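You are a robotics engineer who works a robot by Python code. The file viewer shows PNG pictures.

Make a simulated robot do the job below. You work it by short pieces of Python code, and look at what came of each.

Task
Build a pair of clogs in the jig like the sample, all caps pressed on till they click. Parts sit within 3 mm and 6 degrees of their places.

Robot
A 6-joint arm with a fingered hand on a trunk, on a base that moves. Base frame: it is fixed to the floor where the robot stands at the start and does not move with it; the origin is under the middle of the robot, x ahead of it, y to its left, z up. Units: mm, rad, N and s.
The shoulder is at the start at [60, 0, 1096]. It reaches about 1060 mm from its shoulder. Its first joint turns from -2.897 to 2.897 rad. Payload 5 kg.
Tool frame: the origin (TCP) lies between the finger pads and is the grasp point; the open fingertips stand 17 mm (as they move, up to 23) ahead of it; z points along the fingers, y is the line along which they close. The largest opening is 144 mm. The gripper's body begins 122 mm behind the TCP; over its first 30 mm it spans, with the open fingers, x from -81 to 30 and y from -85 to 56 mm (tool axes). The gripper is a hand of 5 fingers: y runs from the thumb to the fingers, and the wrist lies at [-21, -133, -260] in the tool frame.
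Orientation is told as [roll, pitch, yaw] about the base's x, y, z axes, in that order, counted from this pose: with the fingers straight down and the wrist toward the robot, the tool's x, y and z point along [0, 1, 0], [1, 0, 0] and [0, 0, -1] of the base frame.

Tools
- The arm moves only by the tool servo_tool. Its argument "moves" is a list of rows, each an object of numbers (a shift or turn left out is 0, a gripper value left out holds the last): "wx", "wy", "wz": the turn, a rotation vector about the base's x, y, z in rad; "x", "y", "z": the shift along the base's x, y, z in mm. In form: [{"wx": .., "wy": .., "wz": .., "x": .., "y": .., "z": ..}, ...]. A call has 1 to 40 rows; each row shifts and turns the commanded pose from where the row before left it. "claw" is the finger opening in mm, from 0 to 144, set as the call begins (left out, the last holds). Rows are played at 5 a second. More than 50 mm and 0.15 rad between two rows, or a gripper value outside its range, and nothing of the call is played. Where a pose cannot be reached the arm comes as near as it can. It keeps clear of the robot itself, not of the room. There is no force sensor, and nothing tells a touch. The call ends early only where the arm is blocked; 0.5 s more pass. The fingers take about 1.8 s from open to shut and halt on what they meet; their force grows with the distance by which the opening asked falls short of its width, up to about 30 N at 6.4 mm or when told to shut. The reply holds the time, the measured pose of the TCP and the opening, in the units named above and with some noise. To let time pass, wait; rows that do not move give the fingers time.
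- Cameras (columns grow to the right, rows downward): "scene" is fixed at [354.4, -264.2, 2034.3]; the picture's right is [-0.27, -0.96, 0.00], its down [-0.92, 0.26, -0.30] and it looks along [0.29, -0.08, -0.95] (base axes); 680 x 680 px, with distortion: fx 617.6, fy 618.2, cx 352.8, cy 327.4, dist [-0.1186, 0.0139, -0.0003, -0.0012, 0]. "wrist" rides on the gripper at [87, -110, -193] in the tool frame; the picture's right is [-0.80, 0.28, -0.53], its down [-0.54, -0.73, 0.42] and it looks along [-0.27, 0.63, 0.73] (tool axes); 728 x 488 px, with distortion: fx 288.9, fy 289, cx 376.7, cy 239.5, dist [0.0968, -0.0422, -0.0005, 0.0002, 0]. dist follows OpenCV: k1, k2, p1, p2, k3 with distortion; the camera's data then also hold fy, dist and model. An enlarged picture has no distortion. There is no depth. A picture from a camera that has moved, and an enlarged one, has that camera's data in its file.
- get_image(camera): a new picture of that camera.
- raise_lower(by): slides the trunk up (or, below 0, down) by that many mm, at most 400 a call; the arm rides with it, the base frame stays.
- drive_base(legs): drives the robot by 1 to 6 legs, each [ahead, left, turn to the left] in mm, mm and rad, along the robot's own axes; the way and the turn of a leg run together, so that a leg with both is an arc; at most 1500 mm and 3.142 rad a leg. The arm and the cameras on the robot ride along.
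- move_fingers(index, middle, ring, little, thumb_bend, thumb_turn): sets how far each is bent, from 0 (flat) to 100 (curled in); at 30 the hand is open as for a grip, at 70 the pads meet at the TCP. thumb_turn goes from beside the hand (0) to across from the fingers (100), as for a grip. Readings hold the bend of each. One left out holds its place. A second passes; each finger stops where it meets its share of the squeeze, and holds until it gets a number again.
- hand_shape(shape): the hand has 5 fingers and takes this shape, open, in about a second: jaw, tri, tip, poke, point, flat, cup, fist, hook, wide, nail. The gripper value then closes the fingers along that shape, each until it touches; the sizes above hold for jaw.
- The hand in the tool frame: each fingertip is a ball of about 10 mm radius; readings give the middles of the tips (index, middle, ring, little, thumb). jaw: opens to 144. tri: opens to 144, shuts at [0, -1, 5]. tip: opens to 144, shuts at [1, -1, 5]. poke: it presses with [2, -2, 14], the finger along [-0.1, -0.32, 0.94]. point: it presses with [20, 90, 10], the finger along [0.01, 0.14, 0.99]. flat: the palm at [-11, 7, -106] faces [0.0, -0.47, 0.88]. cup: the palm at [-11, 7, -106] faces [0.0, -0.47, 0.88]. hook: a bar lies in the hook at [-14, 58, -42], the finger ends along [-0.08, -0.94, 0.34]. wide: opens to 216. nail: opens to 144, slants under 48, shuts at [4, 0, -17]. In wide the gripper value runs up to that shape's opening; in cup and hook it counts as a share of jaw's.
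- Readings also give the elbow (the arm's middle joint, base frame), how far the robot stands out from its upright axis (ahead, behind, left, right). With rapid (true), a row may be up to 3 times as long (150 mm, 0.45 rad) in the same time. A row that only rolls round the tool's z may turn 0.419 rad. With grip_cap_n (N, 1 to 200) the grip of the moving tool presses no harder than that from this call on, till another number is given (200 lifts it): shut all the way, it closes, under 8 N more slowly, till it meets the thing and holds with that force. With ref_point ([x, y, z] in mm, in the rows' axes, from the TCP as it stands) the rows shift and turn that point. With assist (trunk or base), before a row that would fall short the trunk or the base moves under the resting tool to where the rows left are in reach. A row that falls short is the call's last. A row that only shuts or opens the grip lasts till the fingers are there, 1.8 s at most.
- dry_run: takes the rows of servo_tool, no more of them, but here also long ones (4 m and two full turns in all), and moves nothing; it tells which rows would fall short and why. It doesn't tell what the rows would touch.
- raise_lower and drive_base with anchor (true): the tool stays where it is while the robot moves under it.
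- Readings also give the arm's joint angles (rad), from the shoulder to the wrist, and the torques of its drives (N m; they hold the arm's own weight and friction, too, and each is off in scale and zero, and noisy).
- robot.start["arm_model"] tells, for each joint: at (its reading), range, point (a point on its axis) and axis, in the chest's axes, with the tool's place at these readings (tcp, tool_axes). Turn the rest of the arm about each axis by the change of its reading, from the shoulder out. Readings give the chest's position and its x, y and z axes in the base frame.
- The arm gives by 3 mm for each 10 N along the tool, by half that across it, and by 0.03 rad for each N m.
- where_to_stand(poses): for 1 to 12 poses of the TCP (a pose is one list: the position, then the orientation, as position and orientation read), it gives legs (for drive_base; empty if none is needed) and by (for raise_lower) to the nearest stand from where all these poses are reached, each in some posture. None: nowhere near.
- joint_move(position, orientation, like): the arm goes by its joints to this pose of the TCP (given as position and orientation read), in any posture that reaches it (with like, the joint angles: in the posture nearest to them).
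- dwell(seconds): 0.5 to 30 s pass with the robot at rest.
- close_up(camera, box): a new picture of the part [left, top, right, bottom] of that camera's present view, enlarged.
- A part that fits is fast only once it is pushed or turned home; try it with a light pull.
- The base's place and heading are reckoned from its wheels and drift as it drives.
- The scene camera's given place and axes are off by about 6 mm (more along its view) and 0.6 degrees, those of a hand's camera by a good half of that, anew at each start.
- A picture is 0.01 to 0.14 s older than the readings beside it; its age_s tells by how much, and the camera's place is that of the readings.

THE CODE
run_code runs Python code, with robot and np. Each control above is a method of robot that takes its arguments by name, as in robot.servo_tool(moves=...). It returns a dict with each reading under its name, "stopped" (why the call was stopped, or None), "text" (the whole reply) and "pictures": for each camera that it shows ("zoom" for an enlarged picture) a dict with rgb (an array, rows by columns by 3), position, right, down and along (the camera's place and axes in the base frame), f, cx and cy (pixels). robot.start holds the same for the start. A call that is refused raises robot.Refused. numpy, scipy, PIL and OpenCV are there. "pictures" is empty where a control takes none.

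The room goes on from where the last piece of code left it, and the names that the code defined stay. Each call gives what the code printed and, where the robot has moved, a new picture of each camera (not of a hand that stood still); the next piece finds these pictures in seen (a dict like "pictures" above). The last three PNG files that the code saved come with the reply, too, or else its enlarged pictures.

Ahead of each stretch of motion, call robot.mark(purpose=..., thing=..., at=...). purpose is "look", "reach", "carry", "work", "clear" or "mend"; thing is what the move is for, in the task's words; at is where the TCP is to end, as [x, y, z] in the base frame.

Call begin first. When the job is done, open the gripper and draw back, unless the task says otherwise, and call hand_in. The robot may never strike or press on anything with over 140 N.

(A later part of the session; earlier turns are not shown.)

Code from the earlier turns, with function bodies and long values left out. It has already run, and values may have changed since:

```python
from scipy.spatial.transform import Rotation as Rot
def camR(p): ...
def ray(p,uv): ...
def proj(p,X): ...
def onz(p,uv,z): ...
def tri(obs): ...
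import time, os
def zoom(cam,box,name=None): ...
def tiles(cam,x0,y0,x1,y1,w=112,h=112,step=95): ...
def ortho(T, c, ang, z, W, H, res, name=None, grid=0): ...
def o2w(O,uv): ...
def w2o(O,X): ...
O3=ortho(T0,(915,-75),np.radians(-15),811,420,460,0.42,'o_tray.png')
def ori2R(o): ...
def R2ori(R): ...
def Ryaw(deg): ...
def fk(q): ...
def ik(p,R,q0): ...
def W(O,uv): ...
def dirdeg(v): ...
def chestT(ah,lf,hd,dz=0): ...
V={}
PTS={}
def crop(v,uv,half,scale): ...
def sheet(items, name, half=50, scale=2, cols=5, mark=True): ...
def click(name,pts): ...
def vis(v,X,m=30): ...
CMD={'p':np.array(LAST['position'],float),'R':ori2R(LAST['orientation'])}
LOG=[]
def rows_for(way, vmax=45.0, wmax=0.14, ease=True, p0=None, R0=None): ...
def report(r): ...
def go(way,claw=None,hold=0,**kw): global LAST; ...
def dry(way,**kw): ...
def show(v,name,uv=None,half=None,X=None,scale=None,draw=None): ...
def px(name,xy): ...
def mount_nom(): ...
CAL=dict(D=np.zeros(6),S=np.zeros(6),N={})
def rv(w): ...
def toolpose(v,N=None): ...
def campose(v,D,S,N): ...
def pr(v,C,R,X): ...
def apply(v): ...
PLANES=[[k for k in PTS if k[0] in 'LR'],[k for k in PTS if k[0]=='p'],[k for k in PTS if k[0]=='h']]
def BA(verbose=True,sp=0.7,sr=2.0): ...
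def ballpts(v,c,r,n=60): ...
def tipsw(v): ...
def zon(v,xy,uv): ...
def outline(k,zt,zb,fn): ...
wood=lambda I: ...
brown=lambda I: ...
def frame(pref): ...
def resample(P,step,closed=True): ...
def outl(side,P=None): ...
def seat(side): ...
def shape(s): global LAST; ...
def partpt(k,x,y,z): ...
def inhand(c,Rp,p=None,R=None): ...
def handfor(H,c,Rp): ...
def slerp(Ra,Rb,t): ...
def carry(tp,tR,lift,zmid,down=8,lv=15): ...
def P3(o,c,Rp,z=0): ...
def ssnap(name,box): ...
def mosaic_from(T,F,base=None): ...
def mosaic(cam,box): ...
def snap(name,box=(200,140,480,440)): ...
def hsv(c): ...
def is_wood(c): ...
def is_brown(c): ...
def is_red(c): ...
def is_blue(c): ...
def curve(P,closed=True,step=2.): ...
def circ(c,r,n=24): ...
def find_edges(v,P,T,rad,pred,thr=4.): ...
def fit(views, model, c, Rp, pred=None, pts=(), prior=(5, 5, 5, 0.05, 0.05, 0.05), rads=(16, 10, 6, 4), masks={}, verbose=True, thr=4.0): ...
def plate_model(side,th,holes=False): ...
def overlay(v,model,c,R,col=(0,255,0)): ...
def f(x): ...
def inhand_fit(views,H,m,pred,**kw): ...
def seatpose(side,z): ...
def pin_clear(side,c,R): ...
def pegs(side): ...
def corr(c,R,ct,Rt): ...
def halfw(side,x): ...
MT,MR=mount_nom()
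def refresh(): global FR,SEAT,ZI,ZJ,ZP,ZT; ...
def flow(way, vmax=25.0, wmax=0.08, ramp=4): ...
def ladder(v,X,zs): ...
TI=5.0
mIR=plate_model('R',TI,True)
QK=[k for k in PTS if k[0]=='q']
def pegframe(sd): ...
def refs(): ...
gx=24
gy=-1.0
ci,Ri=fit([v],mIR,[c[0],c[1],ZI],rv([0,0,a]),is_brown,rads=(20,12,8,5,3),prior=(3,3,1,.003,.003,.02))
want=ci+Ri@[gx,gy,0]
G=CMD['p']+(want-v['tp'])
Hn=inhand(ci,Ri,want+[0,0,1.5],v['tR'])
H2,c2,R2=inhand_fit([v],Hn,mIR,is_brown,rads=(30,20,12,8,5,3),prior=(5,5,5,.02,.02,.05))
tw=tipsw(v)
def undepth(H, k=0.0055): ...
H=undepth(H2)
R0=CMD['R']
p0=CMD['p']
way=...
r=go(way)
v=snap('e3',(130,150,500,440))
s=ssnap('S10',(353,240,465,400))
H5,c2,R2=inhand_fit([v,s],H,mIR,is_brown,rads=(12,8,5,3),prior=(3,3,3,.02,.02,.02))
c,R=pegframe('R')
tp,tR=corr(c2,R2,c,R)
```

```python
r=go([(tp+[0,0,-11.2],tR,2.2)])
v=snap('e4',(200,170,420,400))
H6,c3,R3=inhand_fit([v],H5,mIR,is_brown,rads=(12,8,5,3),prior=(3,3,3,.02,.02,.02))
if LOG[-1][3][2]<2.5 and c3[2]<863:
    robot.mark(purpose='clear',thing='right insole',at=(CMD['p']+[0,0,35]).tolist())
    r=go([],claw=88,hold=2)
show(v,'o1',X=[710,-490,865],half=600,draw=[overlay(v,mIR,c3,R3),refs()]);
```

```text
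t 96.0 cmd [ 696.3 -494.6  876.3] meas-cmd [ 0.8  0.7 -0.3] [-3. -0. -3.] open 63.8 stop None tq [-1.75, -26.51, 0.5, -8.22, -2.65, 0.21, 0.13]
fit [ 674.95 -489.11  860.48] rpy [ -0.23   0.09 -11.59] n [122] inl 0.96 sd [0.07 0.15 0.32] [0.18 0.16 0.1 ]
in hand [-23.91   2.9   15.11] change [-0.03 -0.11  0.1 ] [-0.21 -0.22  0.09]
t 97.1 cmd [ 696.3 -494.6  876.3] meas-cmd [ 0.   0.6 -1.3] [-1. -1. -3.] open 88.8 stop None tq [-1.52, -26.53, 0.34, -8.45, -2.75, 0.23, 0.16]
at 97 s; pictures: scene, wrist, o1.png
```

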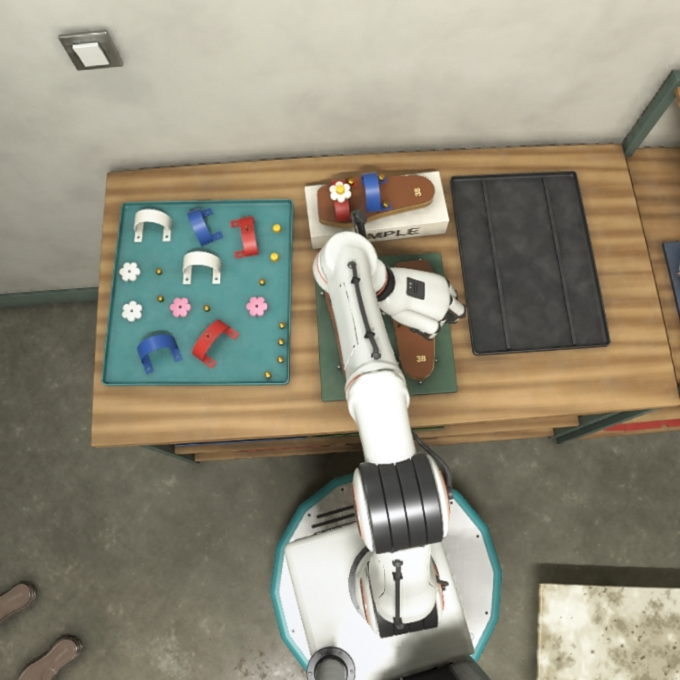

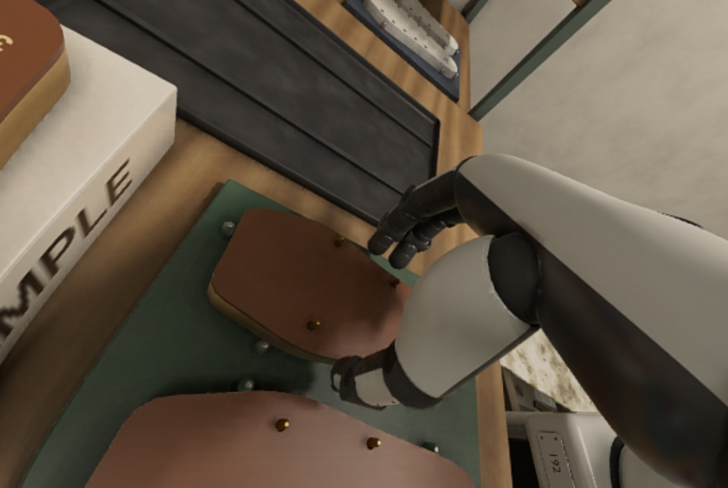

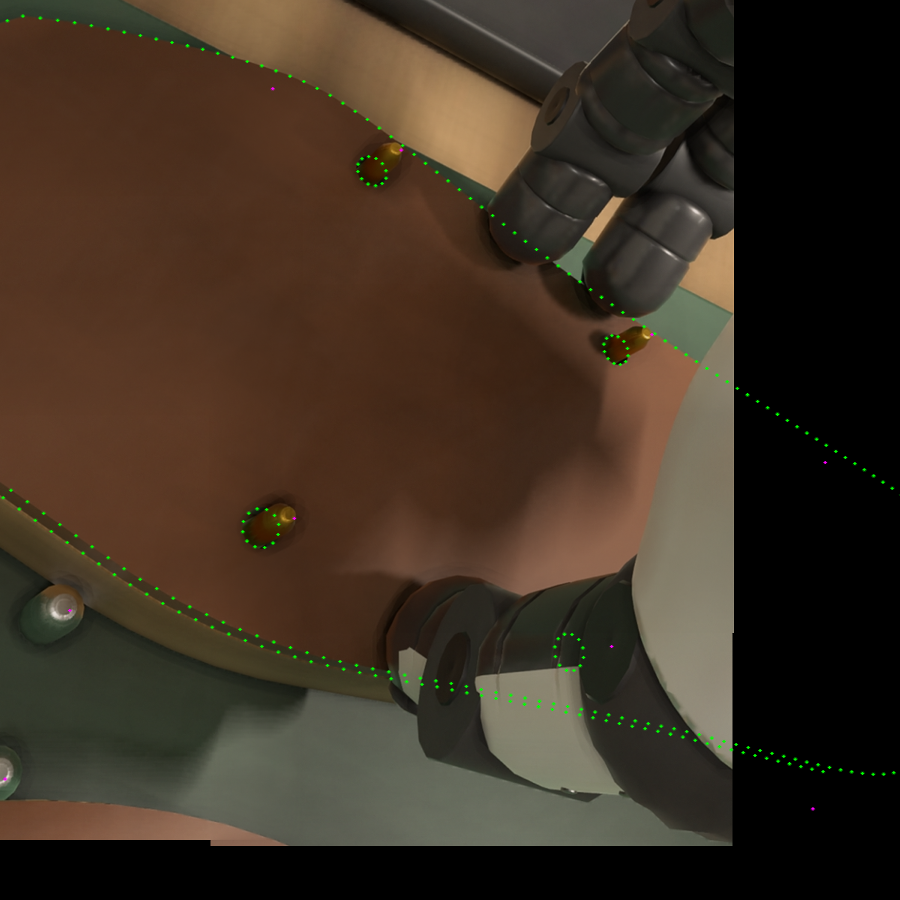

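```python
def toolpt(v,uv,x):
    o,d=ray(v,uv);o=v['tR'].T@(o-v['tp']);d=v['tR'].T@d;return o+d*(x-o[0])/d[0]
v=V['d5'];show(v,'o1',X=v['tp'],half=500);os.remove('o1.png')
print(v['tips'][[0,4]])
for x in (19,21,23): print('index DIP',toolpt(v,px('o1',(477,73)),x))
for x in (9,11,13): print('thumb IP',toolpt(v,px('o1',(355,735)),x))
v=V['c4'];s=V['S0']
show(v,'c4r',X=[795,-90,845],half=260);show(s,'s0r',X=[765,-85,840],half=190);
show(V['b4'],'b4r',X=[780,-40,845],half=260);
```

```text
[[ 11.5  41.4   5.2]
 [ -0.3 -40.    4. ]]
index DIP [19.   65.37 -1.86]
index DIP [21.   60.21 -7.47]
index DIP [ 23.    55.05 -13.07]
thumb IP [  9.   -51.22 -20.21]
thumb IP [ 11.   -52.72 -24.62]
thumb IP [ 13.   -54.22 -29.03]
at 97 s; pictures: c4r.png, s0r.png, b4r.png
```

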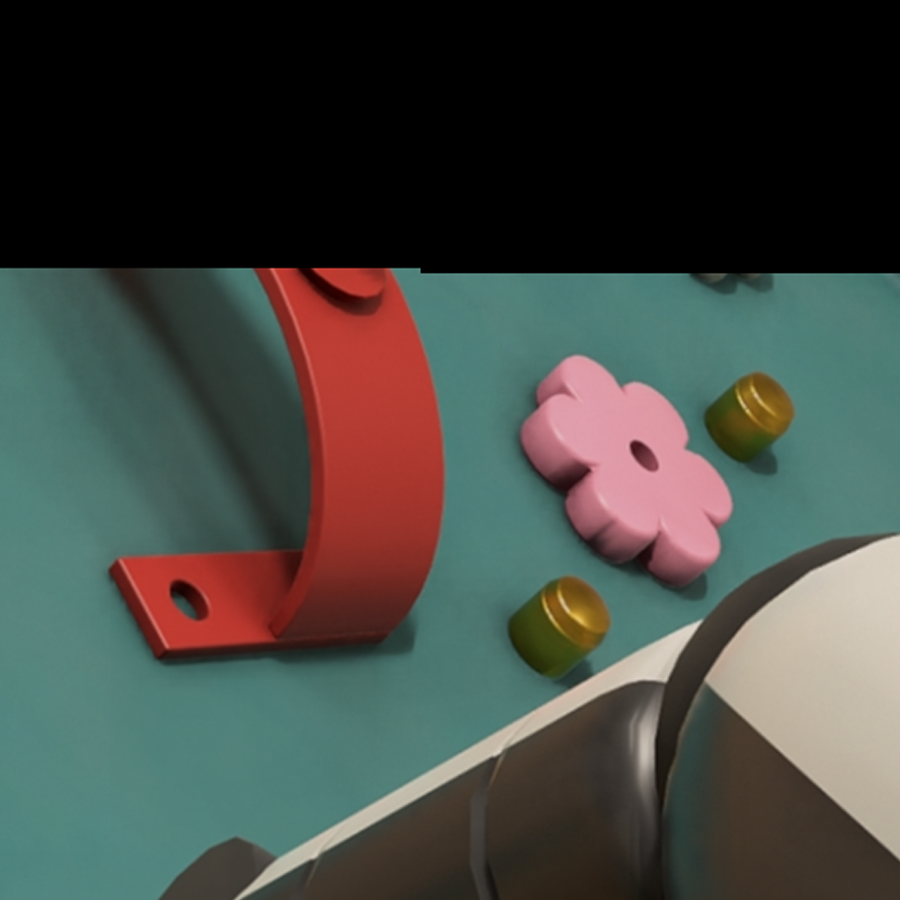

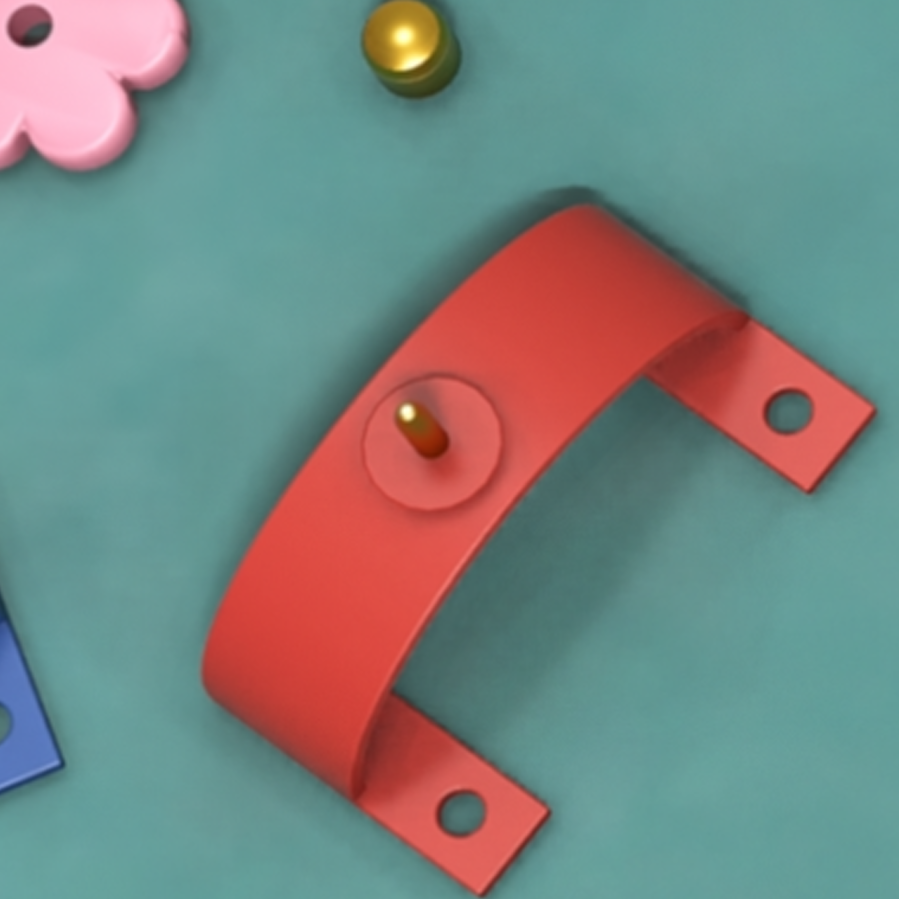

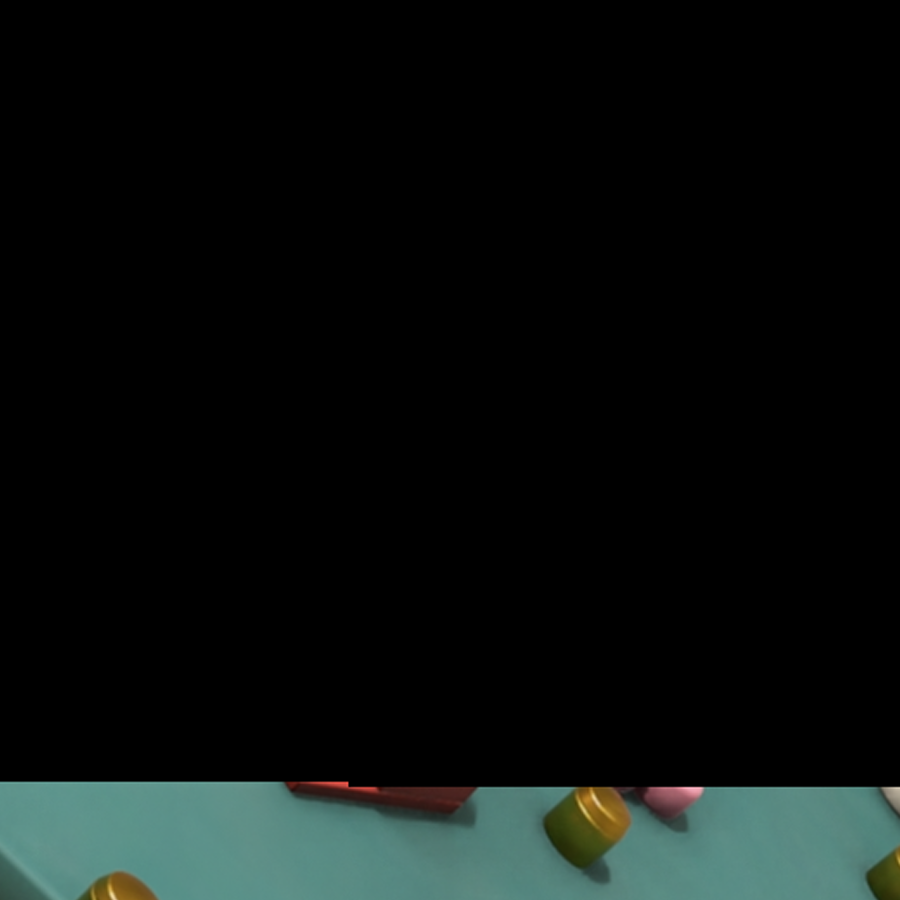

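```python
def T2(a,b): return tri([(V['S0'],px('s0r',a)),(V['c4'],px('c4r',b))])
hole=T2((788,411),(189,600));print('hole',hole);zt=hole[0][2]
print('corner',T2((874,408),(165,649)),T2((811,488),(120,560)),'archbase',T2((746,318),(280,632)))
print('tab thickness',zon(V['c4'],T2((874,408),(165,649))[0],px('c4r',(160,658))))
h1=onz(V['S0'],px('s0r',(788,411)),zt);h2=onz(V['S0'],px('s0r',(461,813)),zt)
c=(h1+h2)/2;a=np.radians(dirdeg(h2-h1)-90);Rs=rv([0,0,a]);print(c,np.degrees(a),np.linalg.norm(h1-h2))
for xy in [(876,408),(811,490),(549,811),(482,894),(748,317),(356,798)]: print((onz(V['S0'],px('s0r',xy),zt)-c)@Rs)
print('front',(onz(V['c4'],px('c4r',(385,630)),zt)-c)@Rs)
def onY(v,uv,c,R,y=0,ax=1):
    o,d=ray(v,uv);o=(o-c)@R;d=d@R;return o+d*(y-o[ax])/d[ax]
print('disc',onY(V['S0'],px('s0r',(432,442)),c,Rs),'pin',onY(V['S0'],px('s0r',(407,413)),c,Rs))
print('cap top',T2((404,40),(583,603)));X=T2((404,40),(583,603))[0];print('cap base',zon(V['c4'],X,px('c4r',(543,642))),zon(V['S0'],X,px('s0r',(418,56))))
print('flower',tri([(V['S0'],px('s0r',(30,26))),(V['c4'],px('c4r',(645,456)))]))
RN=(c,Rs)
```

```text
hole (array([ 762.19, -131.61,  827.57]), [0.1, 0.1])
corner (array([ 759.37, -143.68,  827.18]), [0.0, 0.0]) (array([ 749.86, -132.41,  827.83]), [0.1, 0.1]) archbase (array([ 777.22, -128.89,  829.06]), [0.3, 0.3])
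tab thickness (np.float64(825.5632389226894), np.float64(0.42213732720745273))
[ 738.85 -102.75  827.57] 38.82138702880968 74.01454041590381
[-10.05 -44.84   0.  ]
[-10.22 -29.69   0.  ]
[-10.    29.41   0.  ]
[-10.03  44.41   0.  ]
[ 13.72 -44.69   0.  ]
[13.57 44.1   0.  ]
front [ 39.89 -44.54  -0.  ]
disc [26.81  0.   32.81] pin [27.76  0.   45.36]
cap top (array([829.75, -90.5 , 835.93]), [0.4, 0.4])
cap base (np.float64(826.5784672662849), np.float64(0.8787990291594802)) (np.float64(827.1854902106156), np.float64(0.07617024845489165))
flower (array([847.27, -37.74, 833.16]), [0.3, 0.3])
at 97 s; pictures: none, as the robot has not moved
```

```python
ZF=825.6
def strap_model(hs,x0,x1,b,disc=False,th=2.5,xt=None,tw=7.5,a=None):
    # origin: between the holes, on the tabs' top
    a=a or hs+tw;xt=xt or x1;C=[]
    for sg in (1,-1):
        C.append(curve([[x0,sg*(hs+tw),0],[-10,sg*(hs+tw),0],[-10,sg*(hs-tw),0],[x0,sg*(hs-tw),0]],False,1.5));C.append(circ([0,sg*hs,0],3.2,20))
    t=np.linspace(0.06,np.pi-0.06,200)
    ell=lambda x,aa,bb:curve(np.c_[np.full(len(t),x),aa*np.cos(t),bb*np.sin(t)],False,2.)
    ARC={(x,i):ell(x,a-th*i,b-th*i) for x in (x0,x1) for i in (0,1)}
    if disc: C.append(circ([(x0+x1)/2,0,b+0.9],10,30))
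    def hidden(P,cam):
        d=cam-P;A=(d[:,1]/(a-th/2))**2+(d[:,2]/(b-th/2))**2;B=2*(P[:,1]*d[:,1]/(a-th/2)**2+P[:,2]*d[:,2]/(b-th/2)**2);Cc=(P[:,1]/(a-th/2))**2+(P[:,2]/(b-th/2))**2-1
        D=B*B-4*A*Cc;h=np.zeros(len(P),bool)
        for sgn in (1,-1):
            tt=(-B+sgn*np.sqrt(np.maximum(D,0)))/(2*A);Q=P+tt[:,None]*d
            h|=(D>0)&(tt>0)&(Q[:,0]>x0+0.05)&(Q[:,0]<x1-0.05)&(Q[:,2]>0)
        return h
    def m(v,c,R):
        cam=R.T@(v['position']-c);L=list(C)
        for (x,i),(P,T) in ARC.items():
            N=np.c_[0*P[:,0],P[:,1]/(a-th*i)**2,P[:,2]/(b-th*i)**2];N/=np.linalg.norm(N,axis=1)[:,None];d=cam-P;d/=np.linalg.norm(d,axis=1)[:,None]
            f1=(N*d).sum(1)*(1 if i==0 else -1);f2=d[:,0]*(1 if x==x1 else -1)
            k=((f1>0.1)&(f2<-0.03))|((f1<-0.03)&(f2>0.1))   # silhouette edges only
            L.append((P[k],T[k]))
        # the arch's own limb
        yc,zc=cam[1]/a,cam[2]/b;rr=np.hypot(yc,zc)
        for sg in (1,-1):
            ph=np.arctan2(zc,yc)+sg*np.arccos(1/rr)
            if np.sin(ph)>0.15: L.append(curve([[x0+2,a*np.cos(ph),b*np.sin(ph)],[x1-2,a*np.cos(ph),b*np.sin(ph)]],False,2.))
        P=np.vstack([l[0] for l in L]);T=np.vstack([l[1] for l in L]);k=~hidden(P,cam)
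        return P[k],T[k]
    return m
mR=strap_model(37.05,14,40,32,True)
for b in (30,31,32,33):
    c,Rs=fit([V['S0'],V['c4']],strap_model(37.05,14,40,b,True),*RN,is_red,rads=(8,5,3),prior=(2,2,2,.001,.001,.02))
RN=fit([V['S0'],V['c4']],mR,*RN,is_red,rads=(8,5,3),prior=(2,2,2,.001,.001,.02))
c,Rs=RN;G=c+Rs@[27,0,33.5];gR=Ryaw(dirdeg(Rs[:,0]));print(G)
p0,R0=CMD['p'],CMD['R']
def yawR(R0,R1,t):
    a,b=R2ori(R0),R2ori(R1);return ori2R(a+(b-a)*t)
way=flow([(p0+[0,0,24],None,12),(p0+[5,50,46],yawR(R0,gR,0.15)),(G+[-8,-50,62],yawR(R0,gR,0.9)),(G+[0,0,32],gR,30)],vmax=45,wmax=0.135,ramp=2)
print(len(way),dry(way))
r=go(way[:3])
robot.mark(purpose='reach',thing='red strap',at=G.tolist())
r=go(way[3:],claw=46);print(r['fingertips'],r['joint angles'])
v=snap('f1',(220,170,440,440));s=ssnap('S11',(353,240,465,400))
c1,R1=fit([v],mR,*RN,is_red,rads=(14,8,5,3),prior=(2,2,1,.002,.002,.02))
show(v,'o1',X=c1+R1@[20,0,15],half=520,draw=[overlay(v,mR,c1,R1)]);
cl,Rl=fit([s],mIR,*(lambda c,R:(c-[0,0,11.3],R))(*pegframe('R')),is_brown,rads=(8,5,3),prior=(2,2,.01,.0001,.0001,.02))
show(s,'o2',X=[680,-490,860],half=450,draw=[overlay(s,mIR,cl,Rl),refs()]);
```

```text
fit [ 739.64 -102.48  827.52] rpy [ 0.01 -0.01 38.16] n [257, 115] inl 0.58 sd [0.07 0.07 0.13] [0.06 0.06 0.12]
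fit [ 739.4  -102.63  827.45] rpy [ 0.01  0.   38.67] n [253, 122] inl 0.58 sd [0.07 0.07 0.14] [0.06 0.06 0.12]
fit [ 739.01 -102.32  827.23] rpy [ 0.   -0.01 38.81] n [254, 115] inl 0.6 sd [0.07 0.07 0.13] [0.06 0.06 0.11]
fit [ 738.78 -102.47  827.28] rpy [-0.   -0.02 38.99] n [257, 103] inl 0.57 sd [0.07 0.07 0.13] [0.06 0.06 0.13]
fit [ 739.01 -102.32  827.23] rpy [ 0.   -0.01 38.81] n [254, 115] inl 0.6 sd [0.07 0.07 0.13] [0.06 0.06 0.11]
[760.04 -85.4  860.74]
29 every row is in reach
fingertips at the last pose, as now bent (base frame): [[794.0, -41.0, 886.0], [810.0, -60.0, 886.0], [774.0, -118.0, 971.0], [782.0, -132.0, 980.0], [716.0, -120.0, 888.0]]
t 98.1 cmd [ 696.3 -494.6  899.2] meas-cmd [ 0.5  0.1 -0.1] [-1. -1. -3.] open 88.2 stop None tq [-1.8, -25.64, 0.29, -8.64, -2.7, 0.04, 0.07]
t 103.7 cmd [760.  -85.4 892.7] meas-cmd [ 0.3  0.5 -1.3] [-5. -2. -2.] open 46.8 stop None tq [-1.29, -25.79, 0.04, -10.13, 1.15, -0.84, 0.14]
[[11.5, 31.5, 5.4], [-11.9, 32.7, 5.4], [-34.5, -10.2, -78.5], [-51.8, -10.5, -88.8], [0.0, -33.7, 4.4]] [-0.271, 0.173, 0.0, 1.932, 0.372, 0.56, -0.934]
fit [ 739.02 -101.61  829.52] rpy [ 0.02 -0.06 38.71] n [158] inl 0.73 sd [0.14 0.06 0.28] [0.11 0.11 0.09]
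fit [ 674.9  -487.93  860.89] rpy [ -0.   -0.  -11.9] n [285] inl 0.76 sd [0.06 0.04 0.01] [0.01 0.01 0.04]
at 104 s; pictures: scene, wrist, o1.png, o2.png
```

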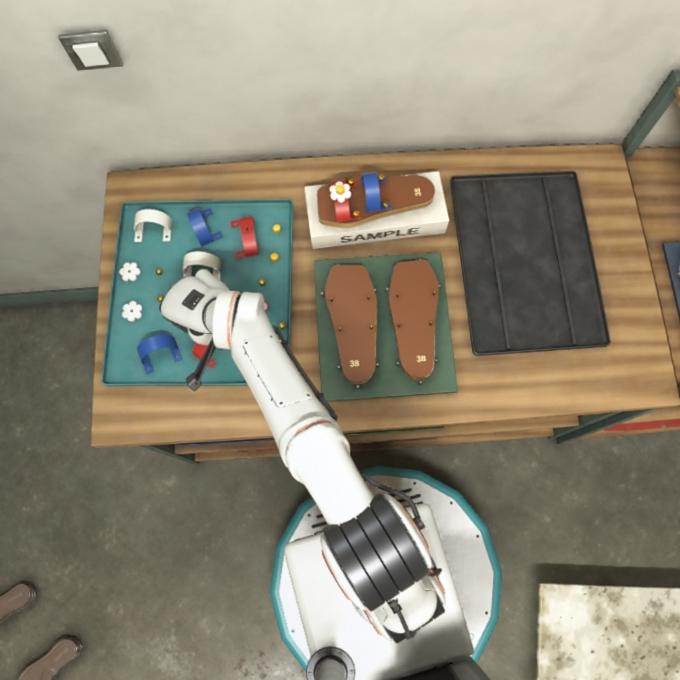

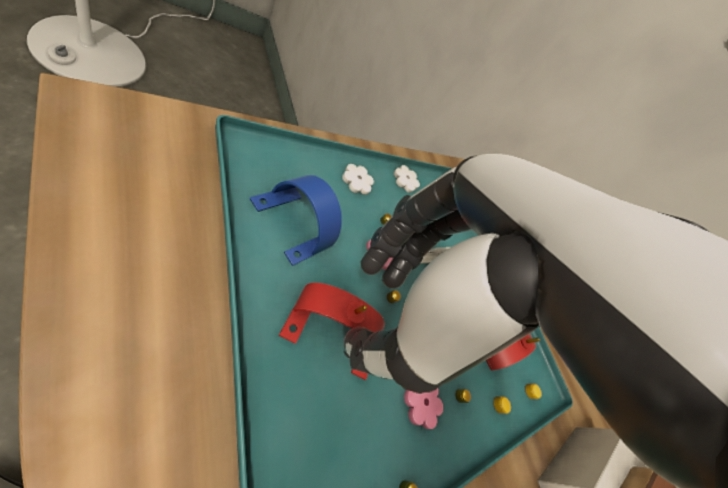

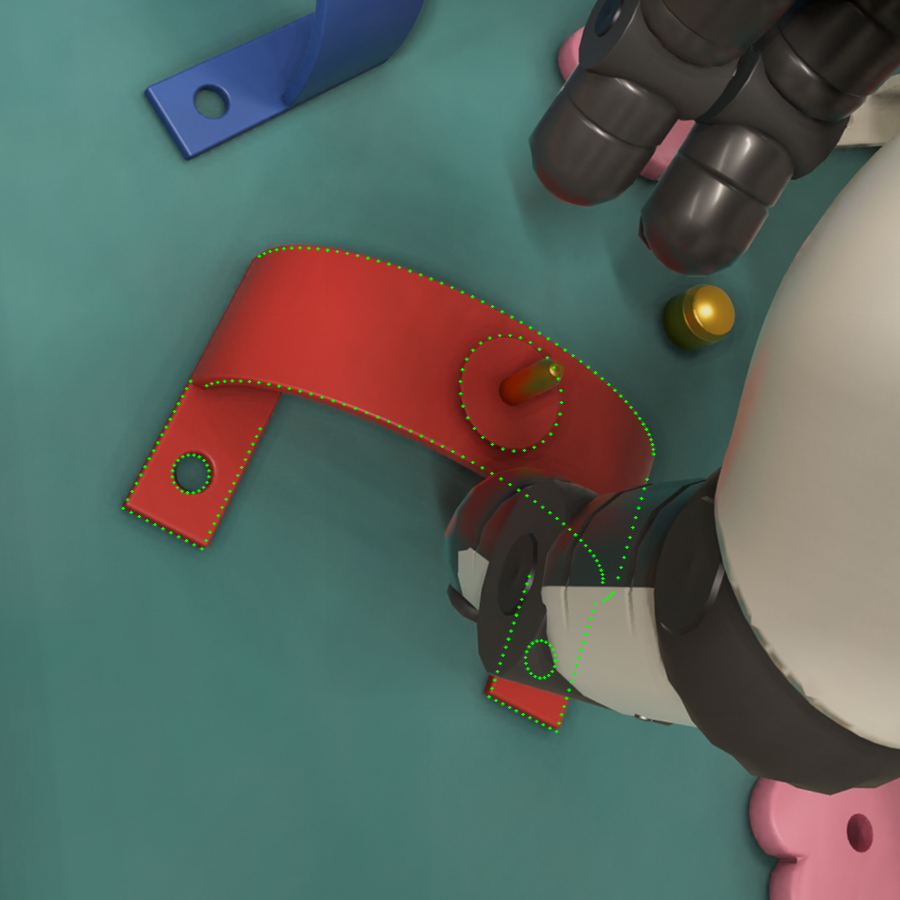

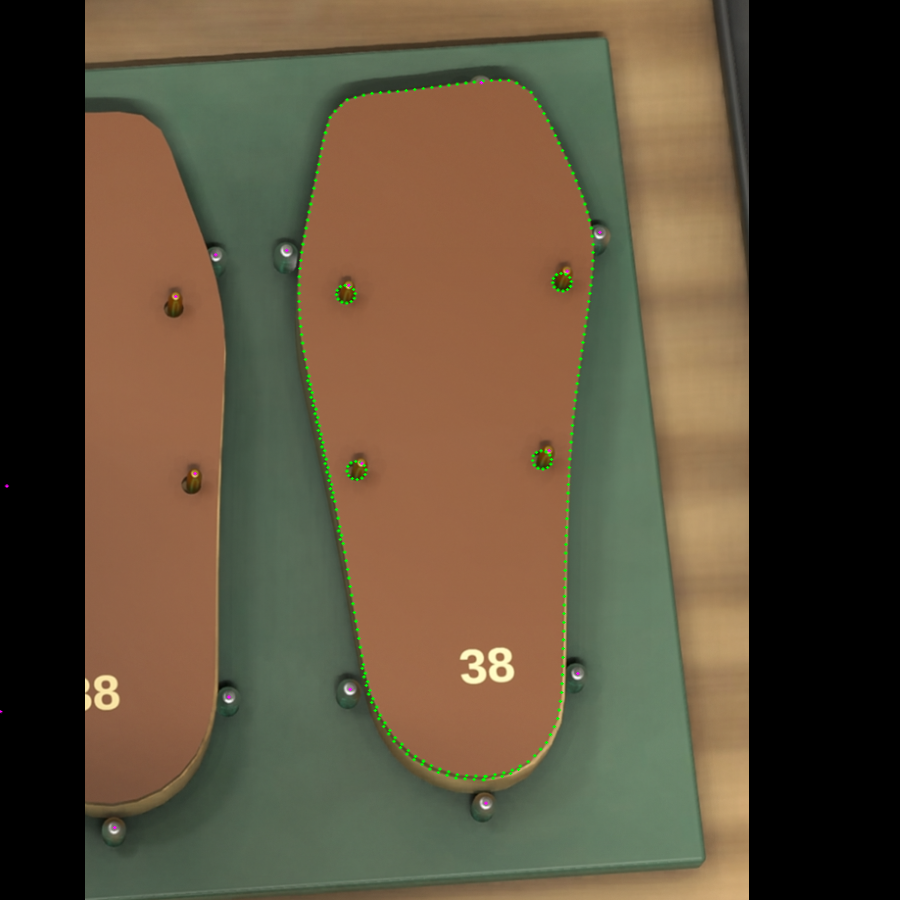

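```python
S0o=robot.start['pictures']['scene']
def fromO3(uv,z):
    # pixel of the first tray mosaic -> calibrated world
    X=W(O3,uv);s=V['S0'];u=pr(s,s['C0'],s['R0'],X)[0];return onz(s,u,z)
for n,uv,z in [('rN_l',(592,966),827.5),('rN_r',(698,821),827.5),('bN_l',(286,993),827.5),('bN_r',(425,932),827.5),('bF_l',(590,281),827.5),('bF_r',(526,142),827.5),('rF_l',(678,211),827.5),('rF_r',(709,389),827.5),
               ('fW1',(138,474),833.4),('fW2',(172,692),833.4),('fP1',(421,674),833.4),('fP2',(810,674),833.4),('rN_pin',(567,819),873),('rF_pin',(737,231),873)]:
    PTS[n]=fromO3(uv,z)
TK=['rN_l','rN_r','bN_l','bN_r','bF_l','bF_r','rF_l','rF_r','fW1','fW2','fP1','fP2','rN_pin','rF_pin']
v=snap('f1',(220,140,560,440))
sheet([('S0',k) for k in TK],'sh1',half=20,scale=4,cols=7)
sheet([(vn,k) for vn in ('f1','c4','b1') for k in TK if vis(V[vn],PTS[k]) and (vn,k) not in [('f1','rN_r'),('f1','bF_l'),('f1','bF_r'),('f1','rF_l'),('c4','bF_l'),('c4','bF_r'),('c4','rF_l'),('c4','rF_r'),('c4','rF_pin'),('b1','bF_l'),('b1','bF_r'),('b1','rF_l'),('b1','rF_r'),('b1','rF_pin')]],'sh2',half=40,scale=2,cols=7)
```

```text
at 104 s; pictures: sh1.png, sh2.png
```

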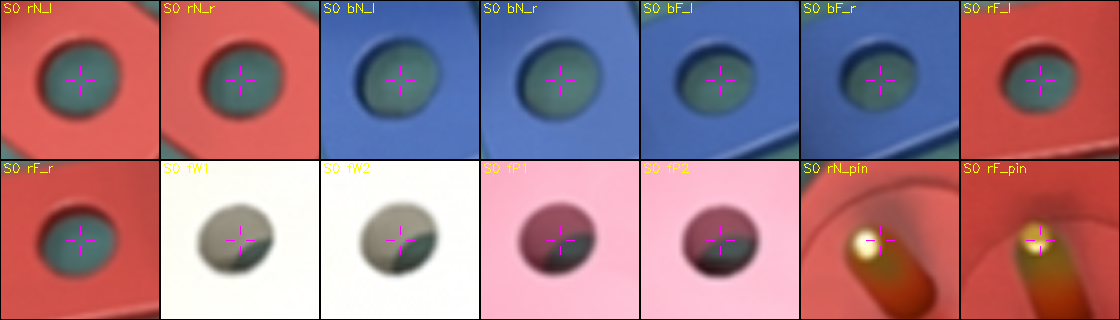

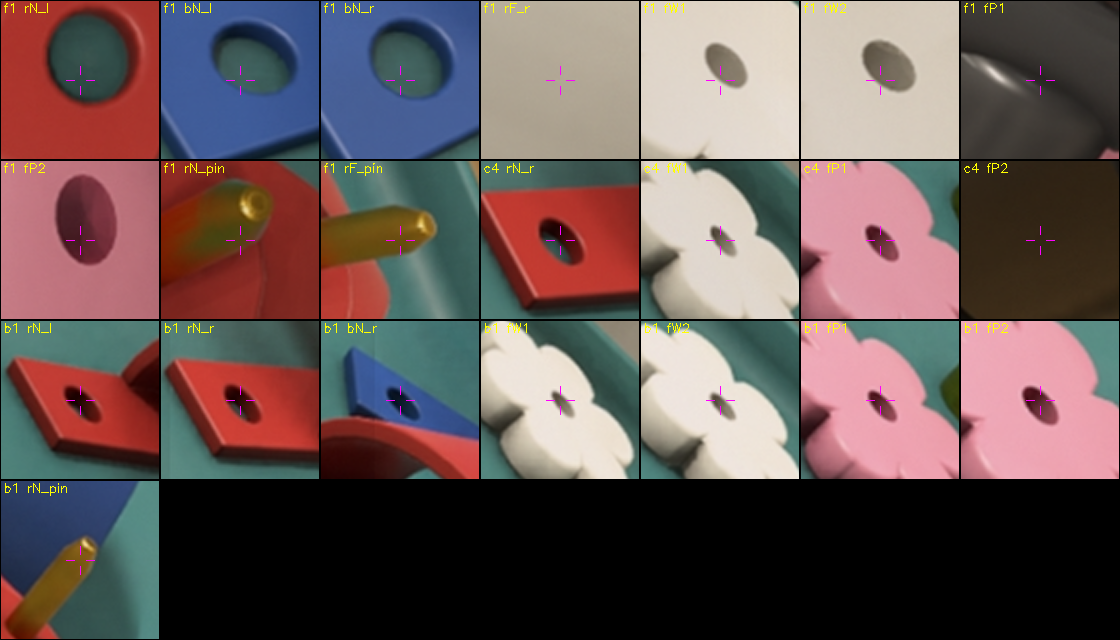

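```python
click('sh1',[(79,79),(242,78),(397,78),(559,79),(716,79),(879,77),(1040,78),(78,240),(236,239),(399,239),(557,239),(721,241),(866,244),(1036,239)])
click('sh2',[(93,54),(254,56),(411,58),(726,65),(889,66),(86,220),(255,205),(428,223),(562,241),(723,241),(882,243),(83,403),(243,404),(403,403),(564,404),(723,406),(882,406),(1040,405),(88,544)])
PLANES+= [TK[:8],TK[8:12],TK[12:]]
t=time.time();BA();print(time.time()-t)
for k in TK: print(k,PTS[k])
for n in V:
    u=V[n]
    if 'cp' in u and n in CAL['N']: print(n,'true-cmd',(u['tp']-u['cp']).round(1),Rot.from_matrix(u['tR']@u['cR'].T).as_rotvec().round(4)*1000,'true-reading',(u['tp']-u['p']).round(1))
def holeframe(k):
    l,r_=PTS[k+'_l'],PTS[k+'_r'];return (l+r_)/2,rv([0,0,np.radians(dirdeg(l-r_)-90)])
c,Rs=holeframe('rN');print((PTS['rN_pin']-c)@Rs,np.linalg.norm(PTS['rN_l']-PTS['rN_r']),np.linalg.norm(PTS['bN_l']-PTS['bN_r']))
def score(views,model,c,R,pred):
    t=0;n=0
    for v in views:
        P,T=model(v,c,R);g,e,nn=find_edges(v,P@R.T+c,T@R.T,6 if v['cam']=='wrist' else 4,pred)
        r_=((proj(v,P@R.T+c)-e)*nn).sum(1)/(1. if v['cam']=='wrist' else .6);t+=np.exp(-r_[g]**2/4).sum();n+=len(P)
    return t/n
def tune(views,par,keys,c,R,pred,**fixed):
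    for st in (1,0.5,0.25):
        for it in range(2):
            for k in keys:
                sc=[score(views,strap_model(**{**par,k:par[k]+d*st},**fixed),c,R,pred) for d in (-2,-1,0,1,2)];par[k]+=st*(int(np.argmax(sc))-2)
    print(par,max(sc));return par
pR=tune([V['S0'],V['c4'],V['f1'],V['b1']],dict(x0=14,x1=40,b=32,th=2.5,tw=7.5,a=44.5),['x0','x1','b','th','tw','a'],c,Rs,is_red,hs=37.05,disc=True)
mR=strap_model(37.05,disc=True,**pR);v=V['f1']
c1,R1=fit([v],mR,c,Rs,is_red,rads=(8,5,3),prior=(3,3,3,.03,.03,.02));print(c)
show(v,'o1',X=c1+R1@[20,0,15],half=420,draw=[overlay(v,mR,c,Rs)]);
```

```text
S0 rms 0.16 worst Lbi 0.6 None
a0 rms 0.76 worst Lheel 2.8 [-0.21  0.14  0.69  1.75 -0.85 -0.78]
a1 rms 0.43 worst Rbi 0.9 [ 0.19  0.57 -0.37 -0.52  0.73 -0.74]
b1 rms 0.42 worst Lho 1.2 [0.3  0.49 0.32 0.25 0.44 0.36]
b3 rms 0.26 worst Rheel 0.5 [-0.03 -0.37  0.11  0.77 -0.46 -0.18]
c1 rms 0.27 worst pL_rl 0.6 [ 0.22 -0.91  0.55  0.03  0.    0.23]
S7 rms 0.13 worst qL_fr 0.4 None
c5 rms 0.44 worst Lhi 1.1 [-0.05 -0.04  0.37  0.05 -0.12  0.31]
c4 rms 0.22 worst qR_rl 0.4 [ 0.21  0.04  0.55 -0.02  0.68 -0.37]
d7 rms 0.33 worst Rbi 0.7 [ 0.21  0.73 -0.54  0.16  0.2  -0.06]
e3 rms 0.55 worst Rbi 0.8 [-0.47 -0.3  -1.18  0.36  1.3   0.52]
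f1 rms 0.25 worst bN_l 0.4 [-0.42 -0.35 -0.75 -0.21  0.55  0.34]
tip a1 [-0.19 -1.26]
tip a1 [ 0.75 -3.18]
tip a0 [-2.02  1.21]
tip a0 [-1.39  0.13]
D [ 0.21 -0.64  0.89 -1.91  2.86 -0.61] +- [0.39 0.35 0.57 1.03 1.22 1.23]
S [ 0.69 -4.48 -0.61 -0.03 10.21  4.26]
planes [np.float64(847.6), np.float64(868.5), np.float64(835.2), np.float64(872.3), np.float64(827.4), np.float64(832.7), np.float64(875.4)] pt sd [0.39 0.37 0.65]
2.8535959720611572
rN_l [716.43 -73.04 827.43]
rN_r [ 762.99 -130.96  827.43]
bN_l [737.89  52.06 827.45]
bN_r [747.41 -10.03 827.43]
bF_l [ 988.71 -144.33  827.44]
bF_r [1050.55 -133.79  827.44]
rF_l [1007.26 -187.11  827.44]
rF_r [ 933.33 -180.51  827.44]
fW1 [956.78  54.63 832.68]
fW2 [867.1   63.88 832.67]
fP1 [848.33 -36.63 832.65]
fP2 [ 807.48 -191.33  832.67]
rN_pin [760.58 -85.14 875.36]
rF_pin [ 967.85 -210.52  875.39]
b3 true-cmd [ 0.4 -0.5 -0.9] [-1.4  1.   0.2] true-reading [-0.2 -1.  -0.2]
c1 true-cmd [ 0.8  1.1 -0. ] [0.5 2.2 0.3] true-reading [ 1.5 -1.  -0.7]
c4 true-cmd [-0.1  0.6 -0.8] [1.1 1.3 0.8] true-reading [-0.2 -0.7  0.8]
c5 true-cmd [ 0.2 -0.2 -0.5] [-0.1 -3.4 -0.9] true-reading [ 0.3 -0.8  0.3]
d7 true-cmd [ 1.9  1.2 -0.4] [-2.5  4.2 -3. ] true-reading [1.  0.5 0.4]
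e3 true-cmd [ 1.6  0.8 -0.6] [ 0.9  3.  -2.3] true-reading [0.8 0.4 0.3]
f1 true-cmd [-0.7  1.5 -0.7] [-5.   0.3 -2.6] true-reading [-0.9  1.   0.6]
[26.83  0.06 47.92] 74.31263888299503 62.80795810611805
{'x0': 13.5, 'x1': 40.25, 'b': 31.0, 'th': 1.5, 'tw': 8.0, 'a': 45.25} 0.5497911498696039
fit [ 739.6  -101.82  827.43] rpy [ 0.68 -0.51 38.86] n [186] inl 0.82 sd [0.15 0.07 0.27] [0.25 0.25 0.13]
[ 739.71 -102.    827.43]
at 104 s; pictures: o1.png
```

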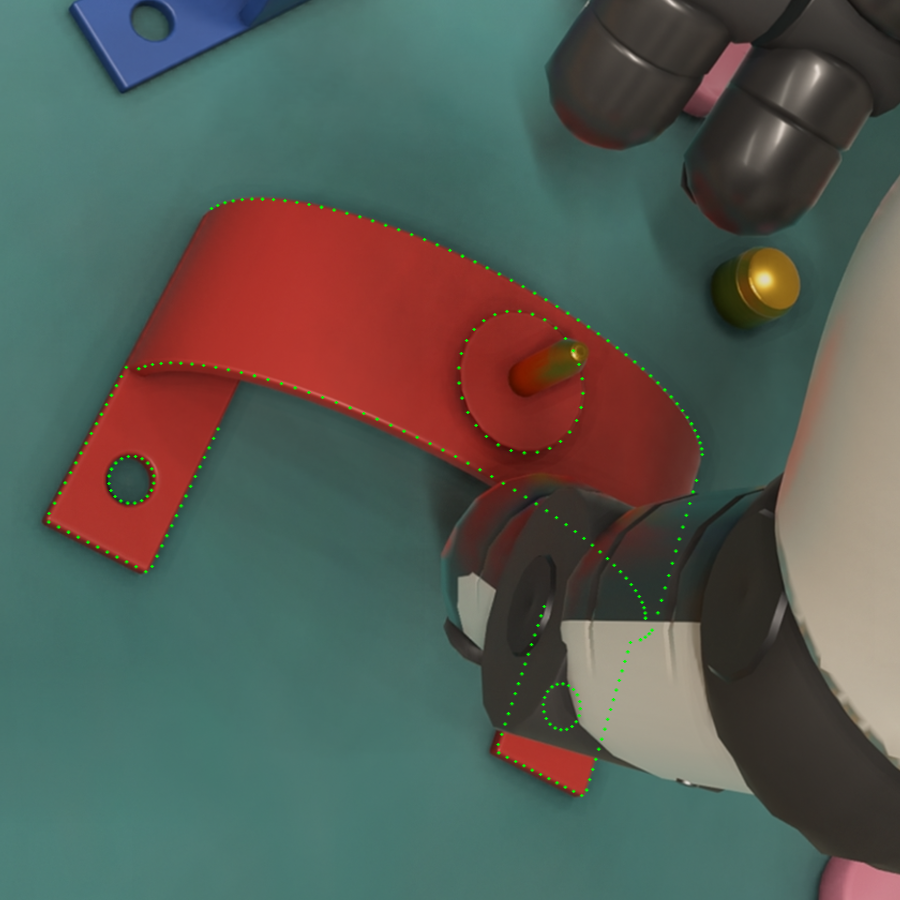

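```python
want=c+Rs@[26.9,0,32.0]
G=CMD['p']+(want-v['tp']);gR=Ryaw(dirdeg(Rs[:,0]))@v['tR'].T@CMD['R'];print(G)
r=go([(G+[0,0,8],gR,13),(G,None,4)])
r=go([],claw=0,grip_cap_n=9,hold=4);print(r['fingertips'])
Hn=inhand(c,Rs,want,Ryaw(dirdeg(Rs[:,0])))
robot.mark(purpose='carry',thing='red strap',at=[785.,-383.,895.])
r=go([(G+[0,0,10],None,3.4)]);print(r['fingertips'])
v=snap('f2',(250,200,440,420))
H2,c2,R2=inhand_fit([v],Hn,mR,is_red,rads=(30,20,12,8,5,3),prior=(3,3,3,.1,.1,.1))
tw=tipsw(v);print('tips in part',((tw-c2)@R2)[[0,1,4]])
show(v,'o1',X=c2+R2@[20,0,15],half=450,draw=[overlay(v,mR,c2,R2)]);
```

```text
[761.36 -86.63 860.17]
t 104.9 cmd [761.4 -86.6 860.2] meas-cmd [-0.1  0.9  0.1] [-4.  1. -8.] open 46.8 stop None tq [-1.26, -27.35, 0.34, -10.87, 1.08, -0.74, 0.12]
t 107.0 cmd [761.4 -86.6 860.2] meas-cmd [0.  0.9 0.4] [-6. -0. -8.] open 24.4 stop None tq [-2.05, -27.51, 0.23, -10.02, 1.23, -0.7, 0.23]
[[12.5, 20.7, 5.8], [-12.5, 21.0, 5.4], [-34.7, -10.0, -84.8], [-50.6, -10.3, -93.5], [0.1, -23.7, 4.2]]
t 107.9 cmd [761.4 -86.6 870.2] meas-cmd [-0.8  0.4 -0.4] [-5. -2. -8.] open 23.8 stop None tq [-2.07, -26.87, 0.16, -10.14, 1.17, -0.67, 0.14]
[[12.5, 20.7, 5.8], [-13.0, 20.0, 4.9], [-36.6, -6.7, -92.9], [-52.0, -8.2, -100.7], [0.4, -24.6, 4.0]]
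fit [ 736.11 -102.8   840.12] rpy [ 1.04  2.26 38.03] n [185] inl 0.81 sd [0.16 0.04 0.25] [0.16 0.25 0.13]
in hand [  1.07 -30.    29.58] change [ 1.07 -3.1  -2.42] [2.35 1.03 0.51]
tips in part [[ 49.58  12.32  25.63]
 [ 49.06 -13.17  26.96]
 [  4.35  -0.17  25.79]]
at 108 s; pictures: scene, wrist, o1.png
```

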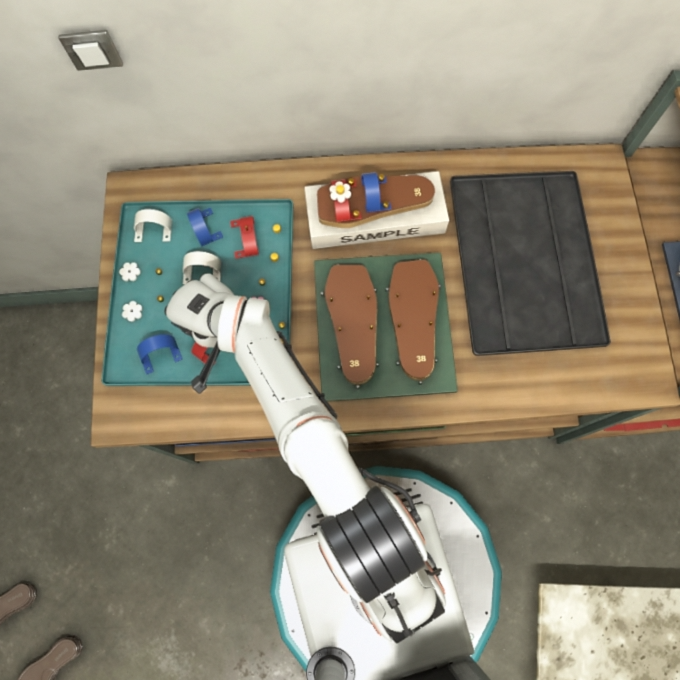

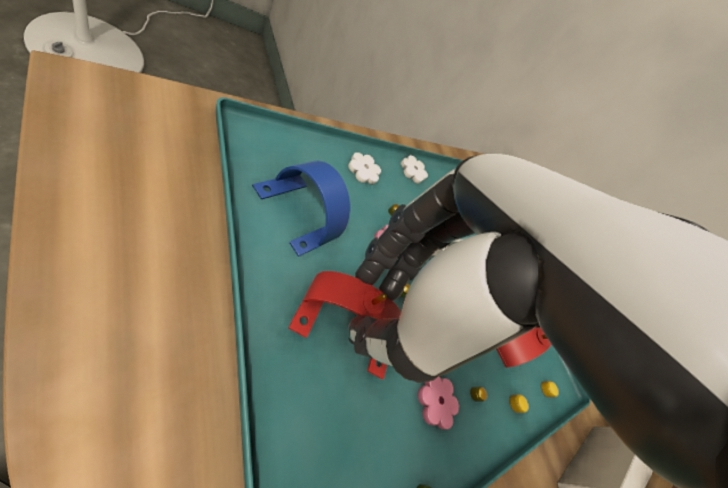

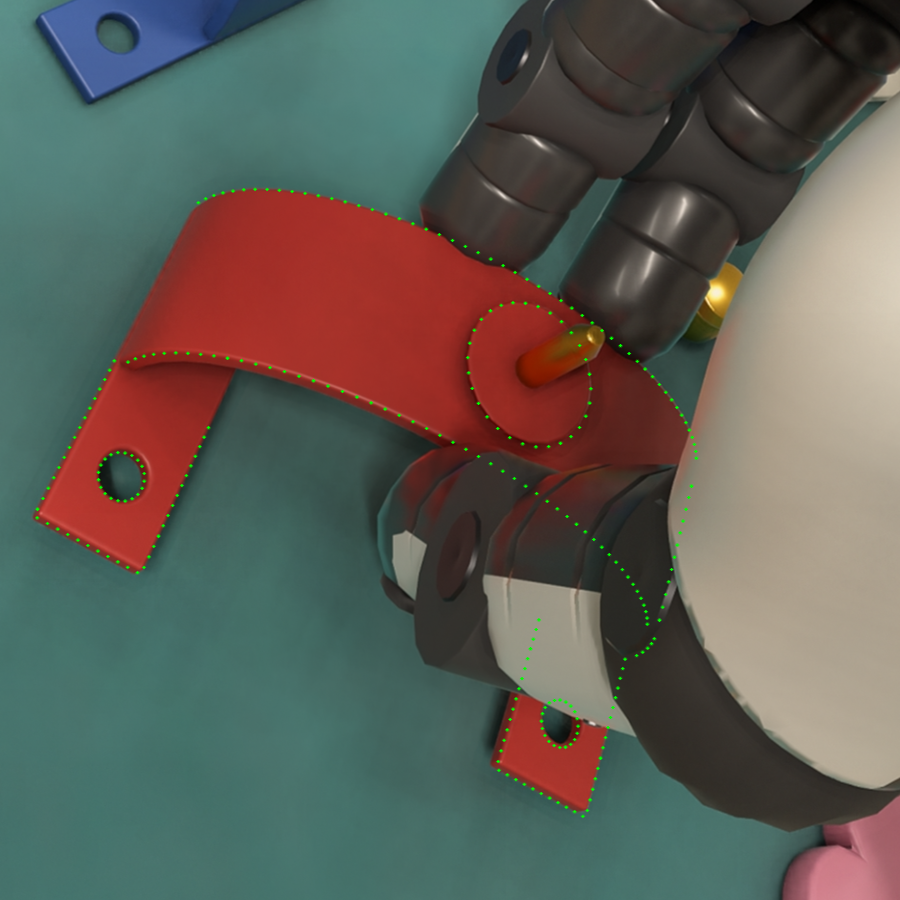

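```python
def pegpair(sd,which):
    l,r_=PTS['q%s_%sl'%(sd,which)],PTS['q%s_%sr'%(sd,which)];return (l+r_)/2,rv([0,0,np.radians(dirdeg(l-r_)-90)])
H=H2;c,R=pegpair('L','f')
tp,tR=handfor(H,c+[0,0,6.5],R);tp+=[-0.5,-0.5,0.6];print(tp,np.degrees(R2ori(tR)))
R0=CMD['R'];p0=CMD['p']
way=flow([(p0+[1,-6,22],None,16),(p0*[.75,.75,0]+tp*[.25,.25,1]+[0,0,8],yawR(R0,tR,0.25)),(tp+[-1,25,9],tR),(tp,tR,10)],vmax=35,wmax=0.11,ramp=3)
print(len(way));r=go(way);print(r['fingertips'],r['joint angles'])
v=snap('f3',(200,170,440,440))
H3,c2,R2=inhand_fit([v],H,mR,is_red,rads=(10,8,5,3),prior=(3,3,3,.1,.1,.1))
show(v,'o1',X=c2+R2@[0,0,0],half=750,draw=[overlay(v,mR,c2,R2),refs()]);
sheet([('f3',k) for k in PLANES[0]+QK if vis(v,PTS[k])],'sh2',half=40,scale=2,cols=7)
```

```text
[ 788.61 -384.34  910.26] [ -1.04  -2.35 -11.16]
15
t 111.2 cmd [ 788.6 -384.3  910.3] meas-cmd [0.5 0.5 0.4] [-3.  3. -6.] open 23.3 stop None tq [-2.02, -24.39, 0.81, -10.29, -0.23, -1.43, 0.18]
[[12.5, 20.7, 5.8], [-13.0, 20.0, 4.9], [-36.6, -6.7, -92.9], [-52.0, -8.2, -100.7], [0.4, -24.6, 4.0]] [0.14, 0.059, 0.0, 2.035, -0.271, 0.426, 0.084]
fit [ 760.55 -377.93  878.8 ] rpy [ -1.55  -1.32 -12.05] n [180] inl 0.84 sd [0.11 0.11 0.22] [0.21 0.22 0.12]
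in hand [  0.58 -30.08  29.84] change [-0.49 -0.07  0.26] [-1.49 -1.44  0.1 ]
at 111 s; pictures: scene, wrist, o1.png, sh2.png
```

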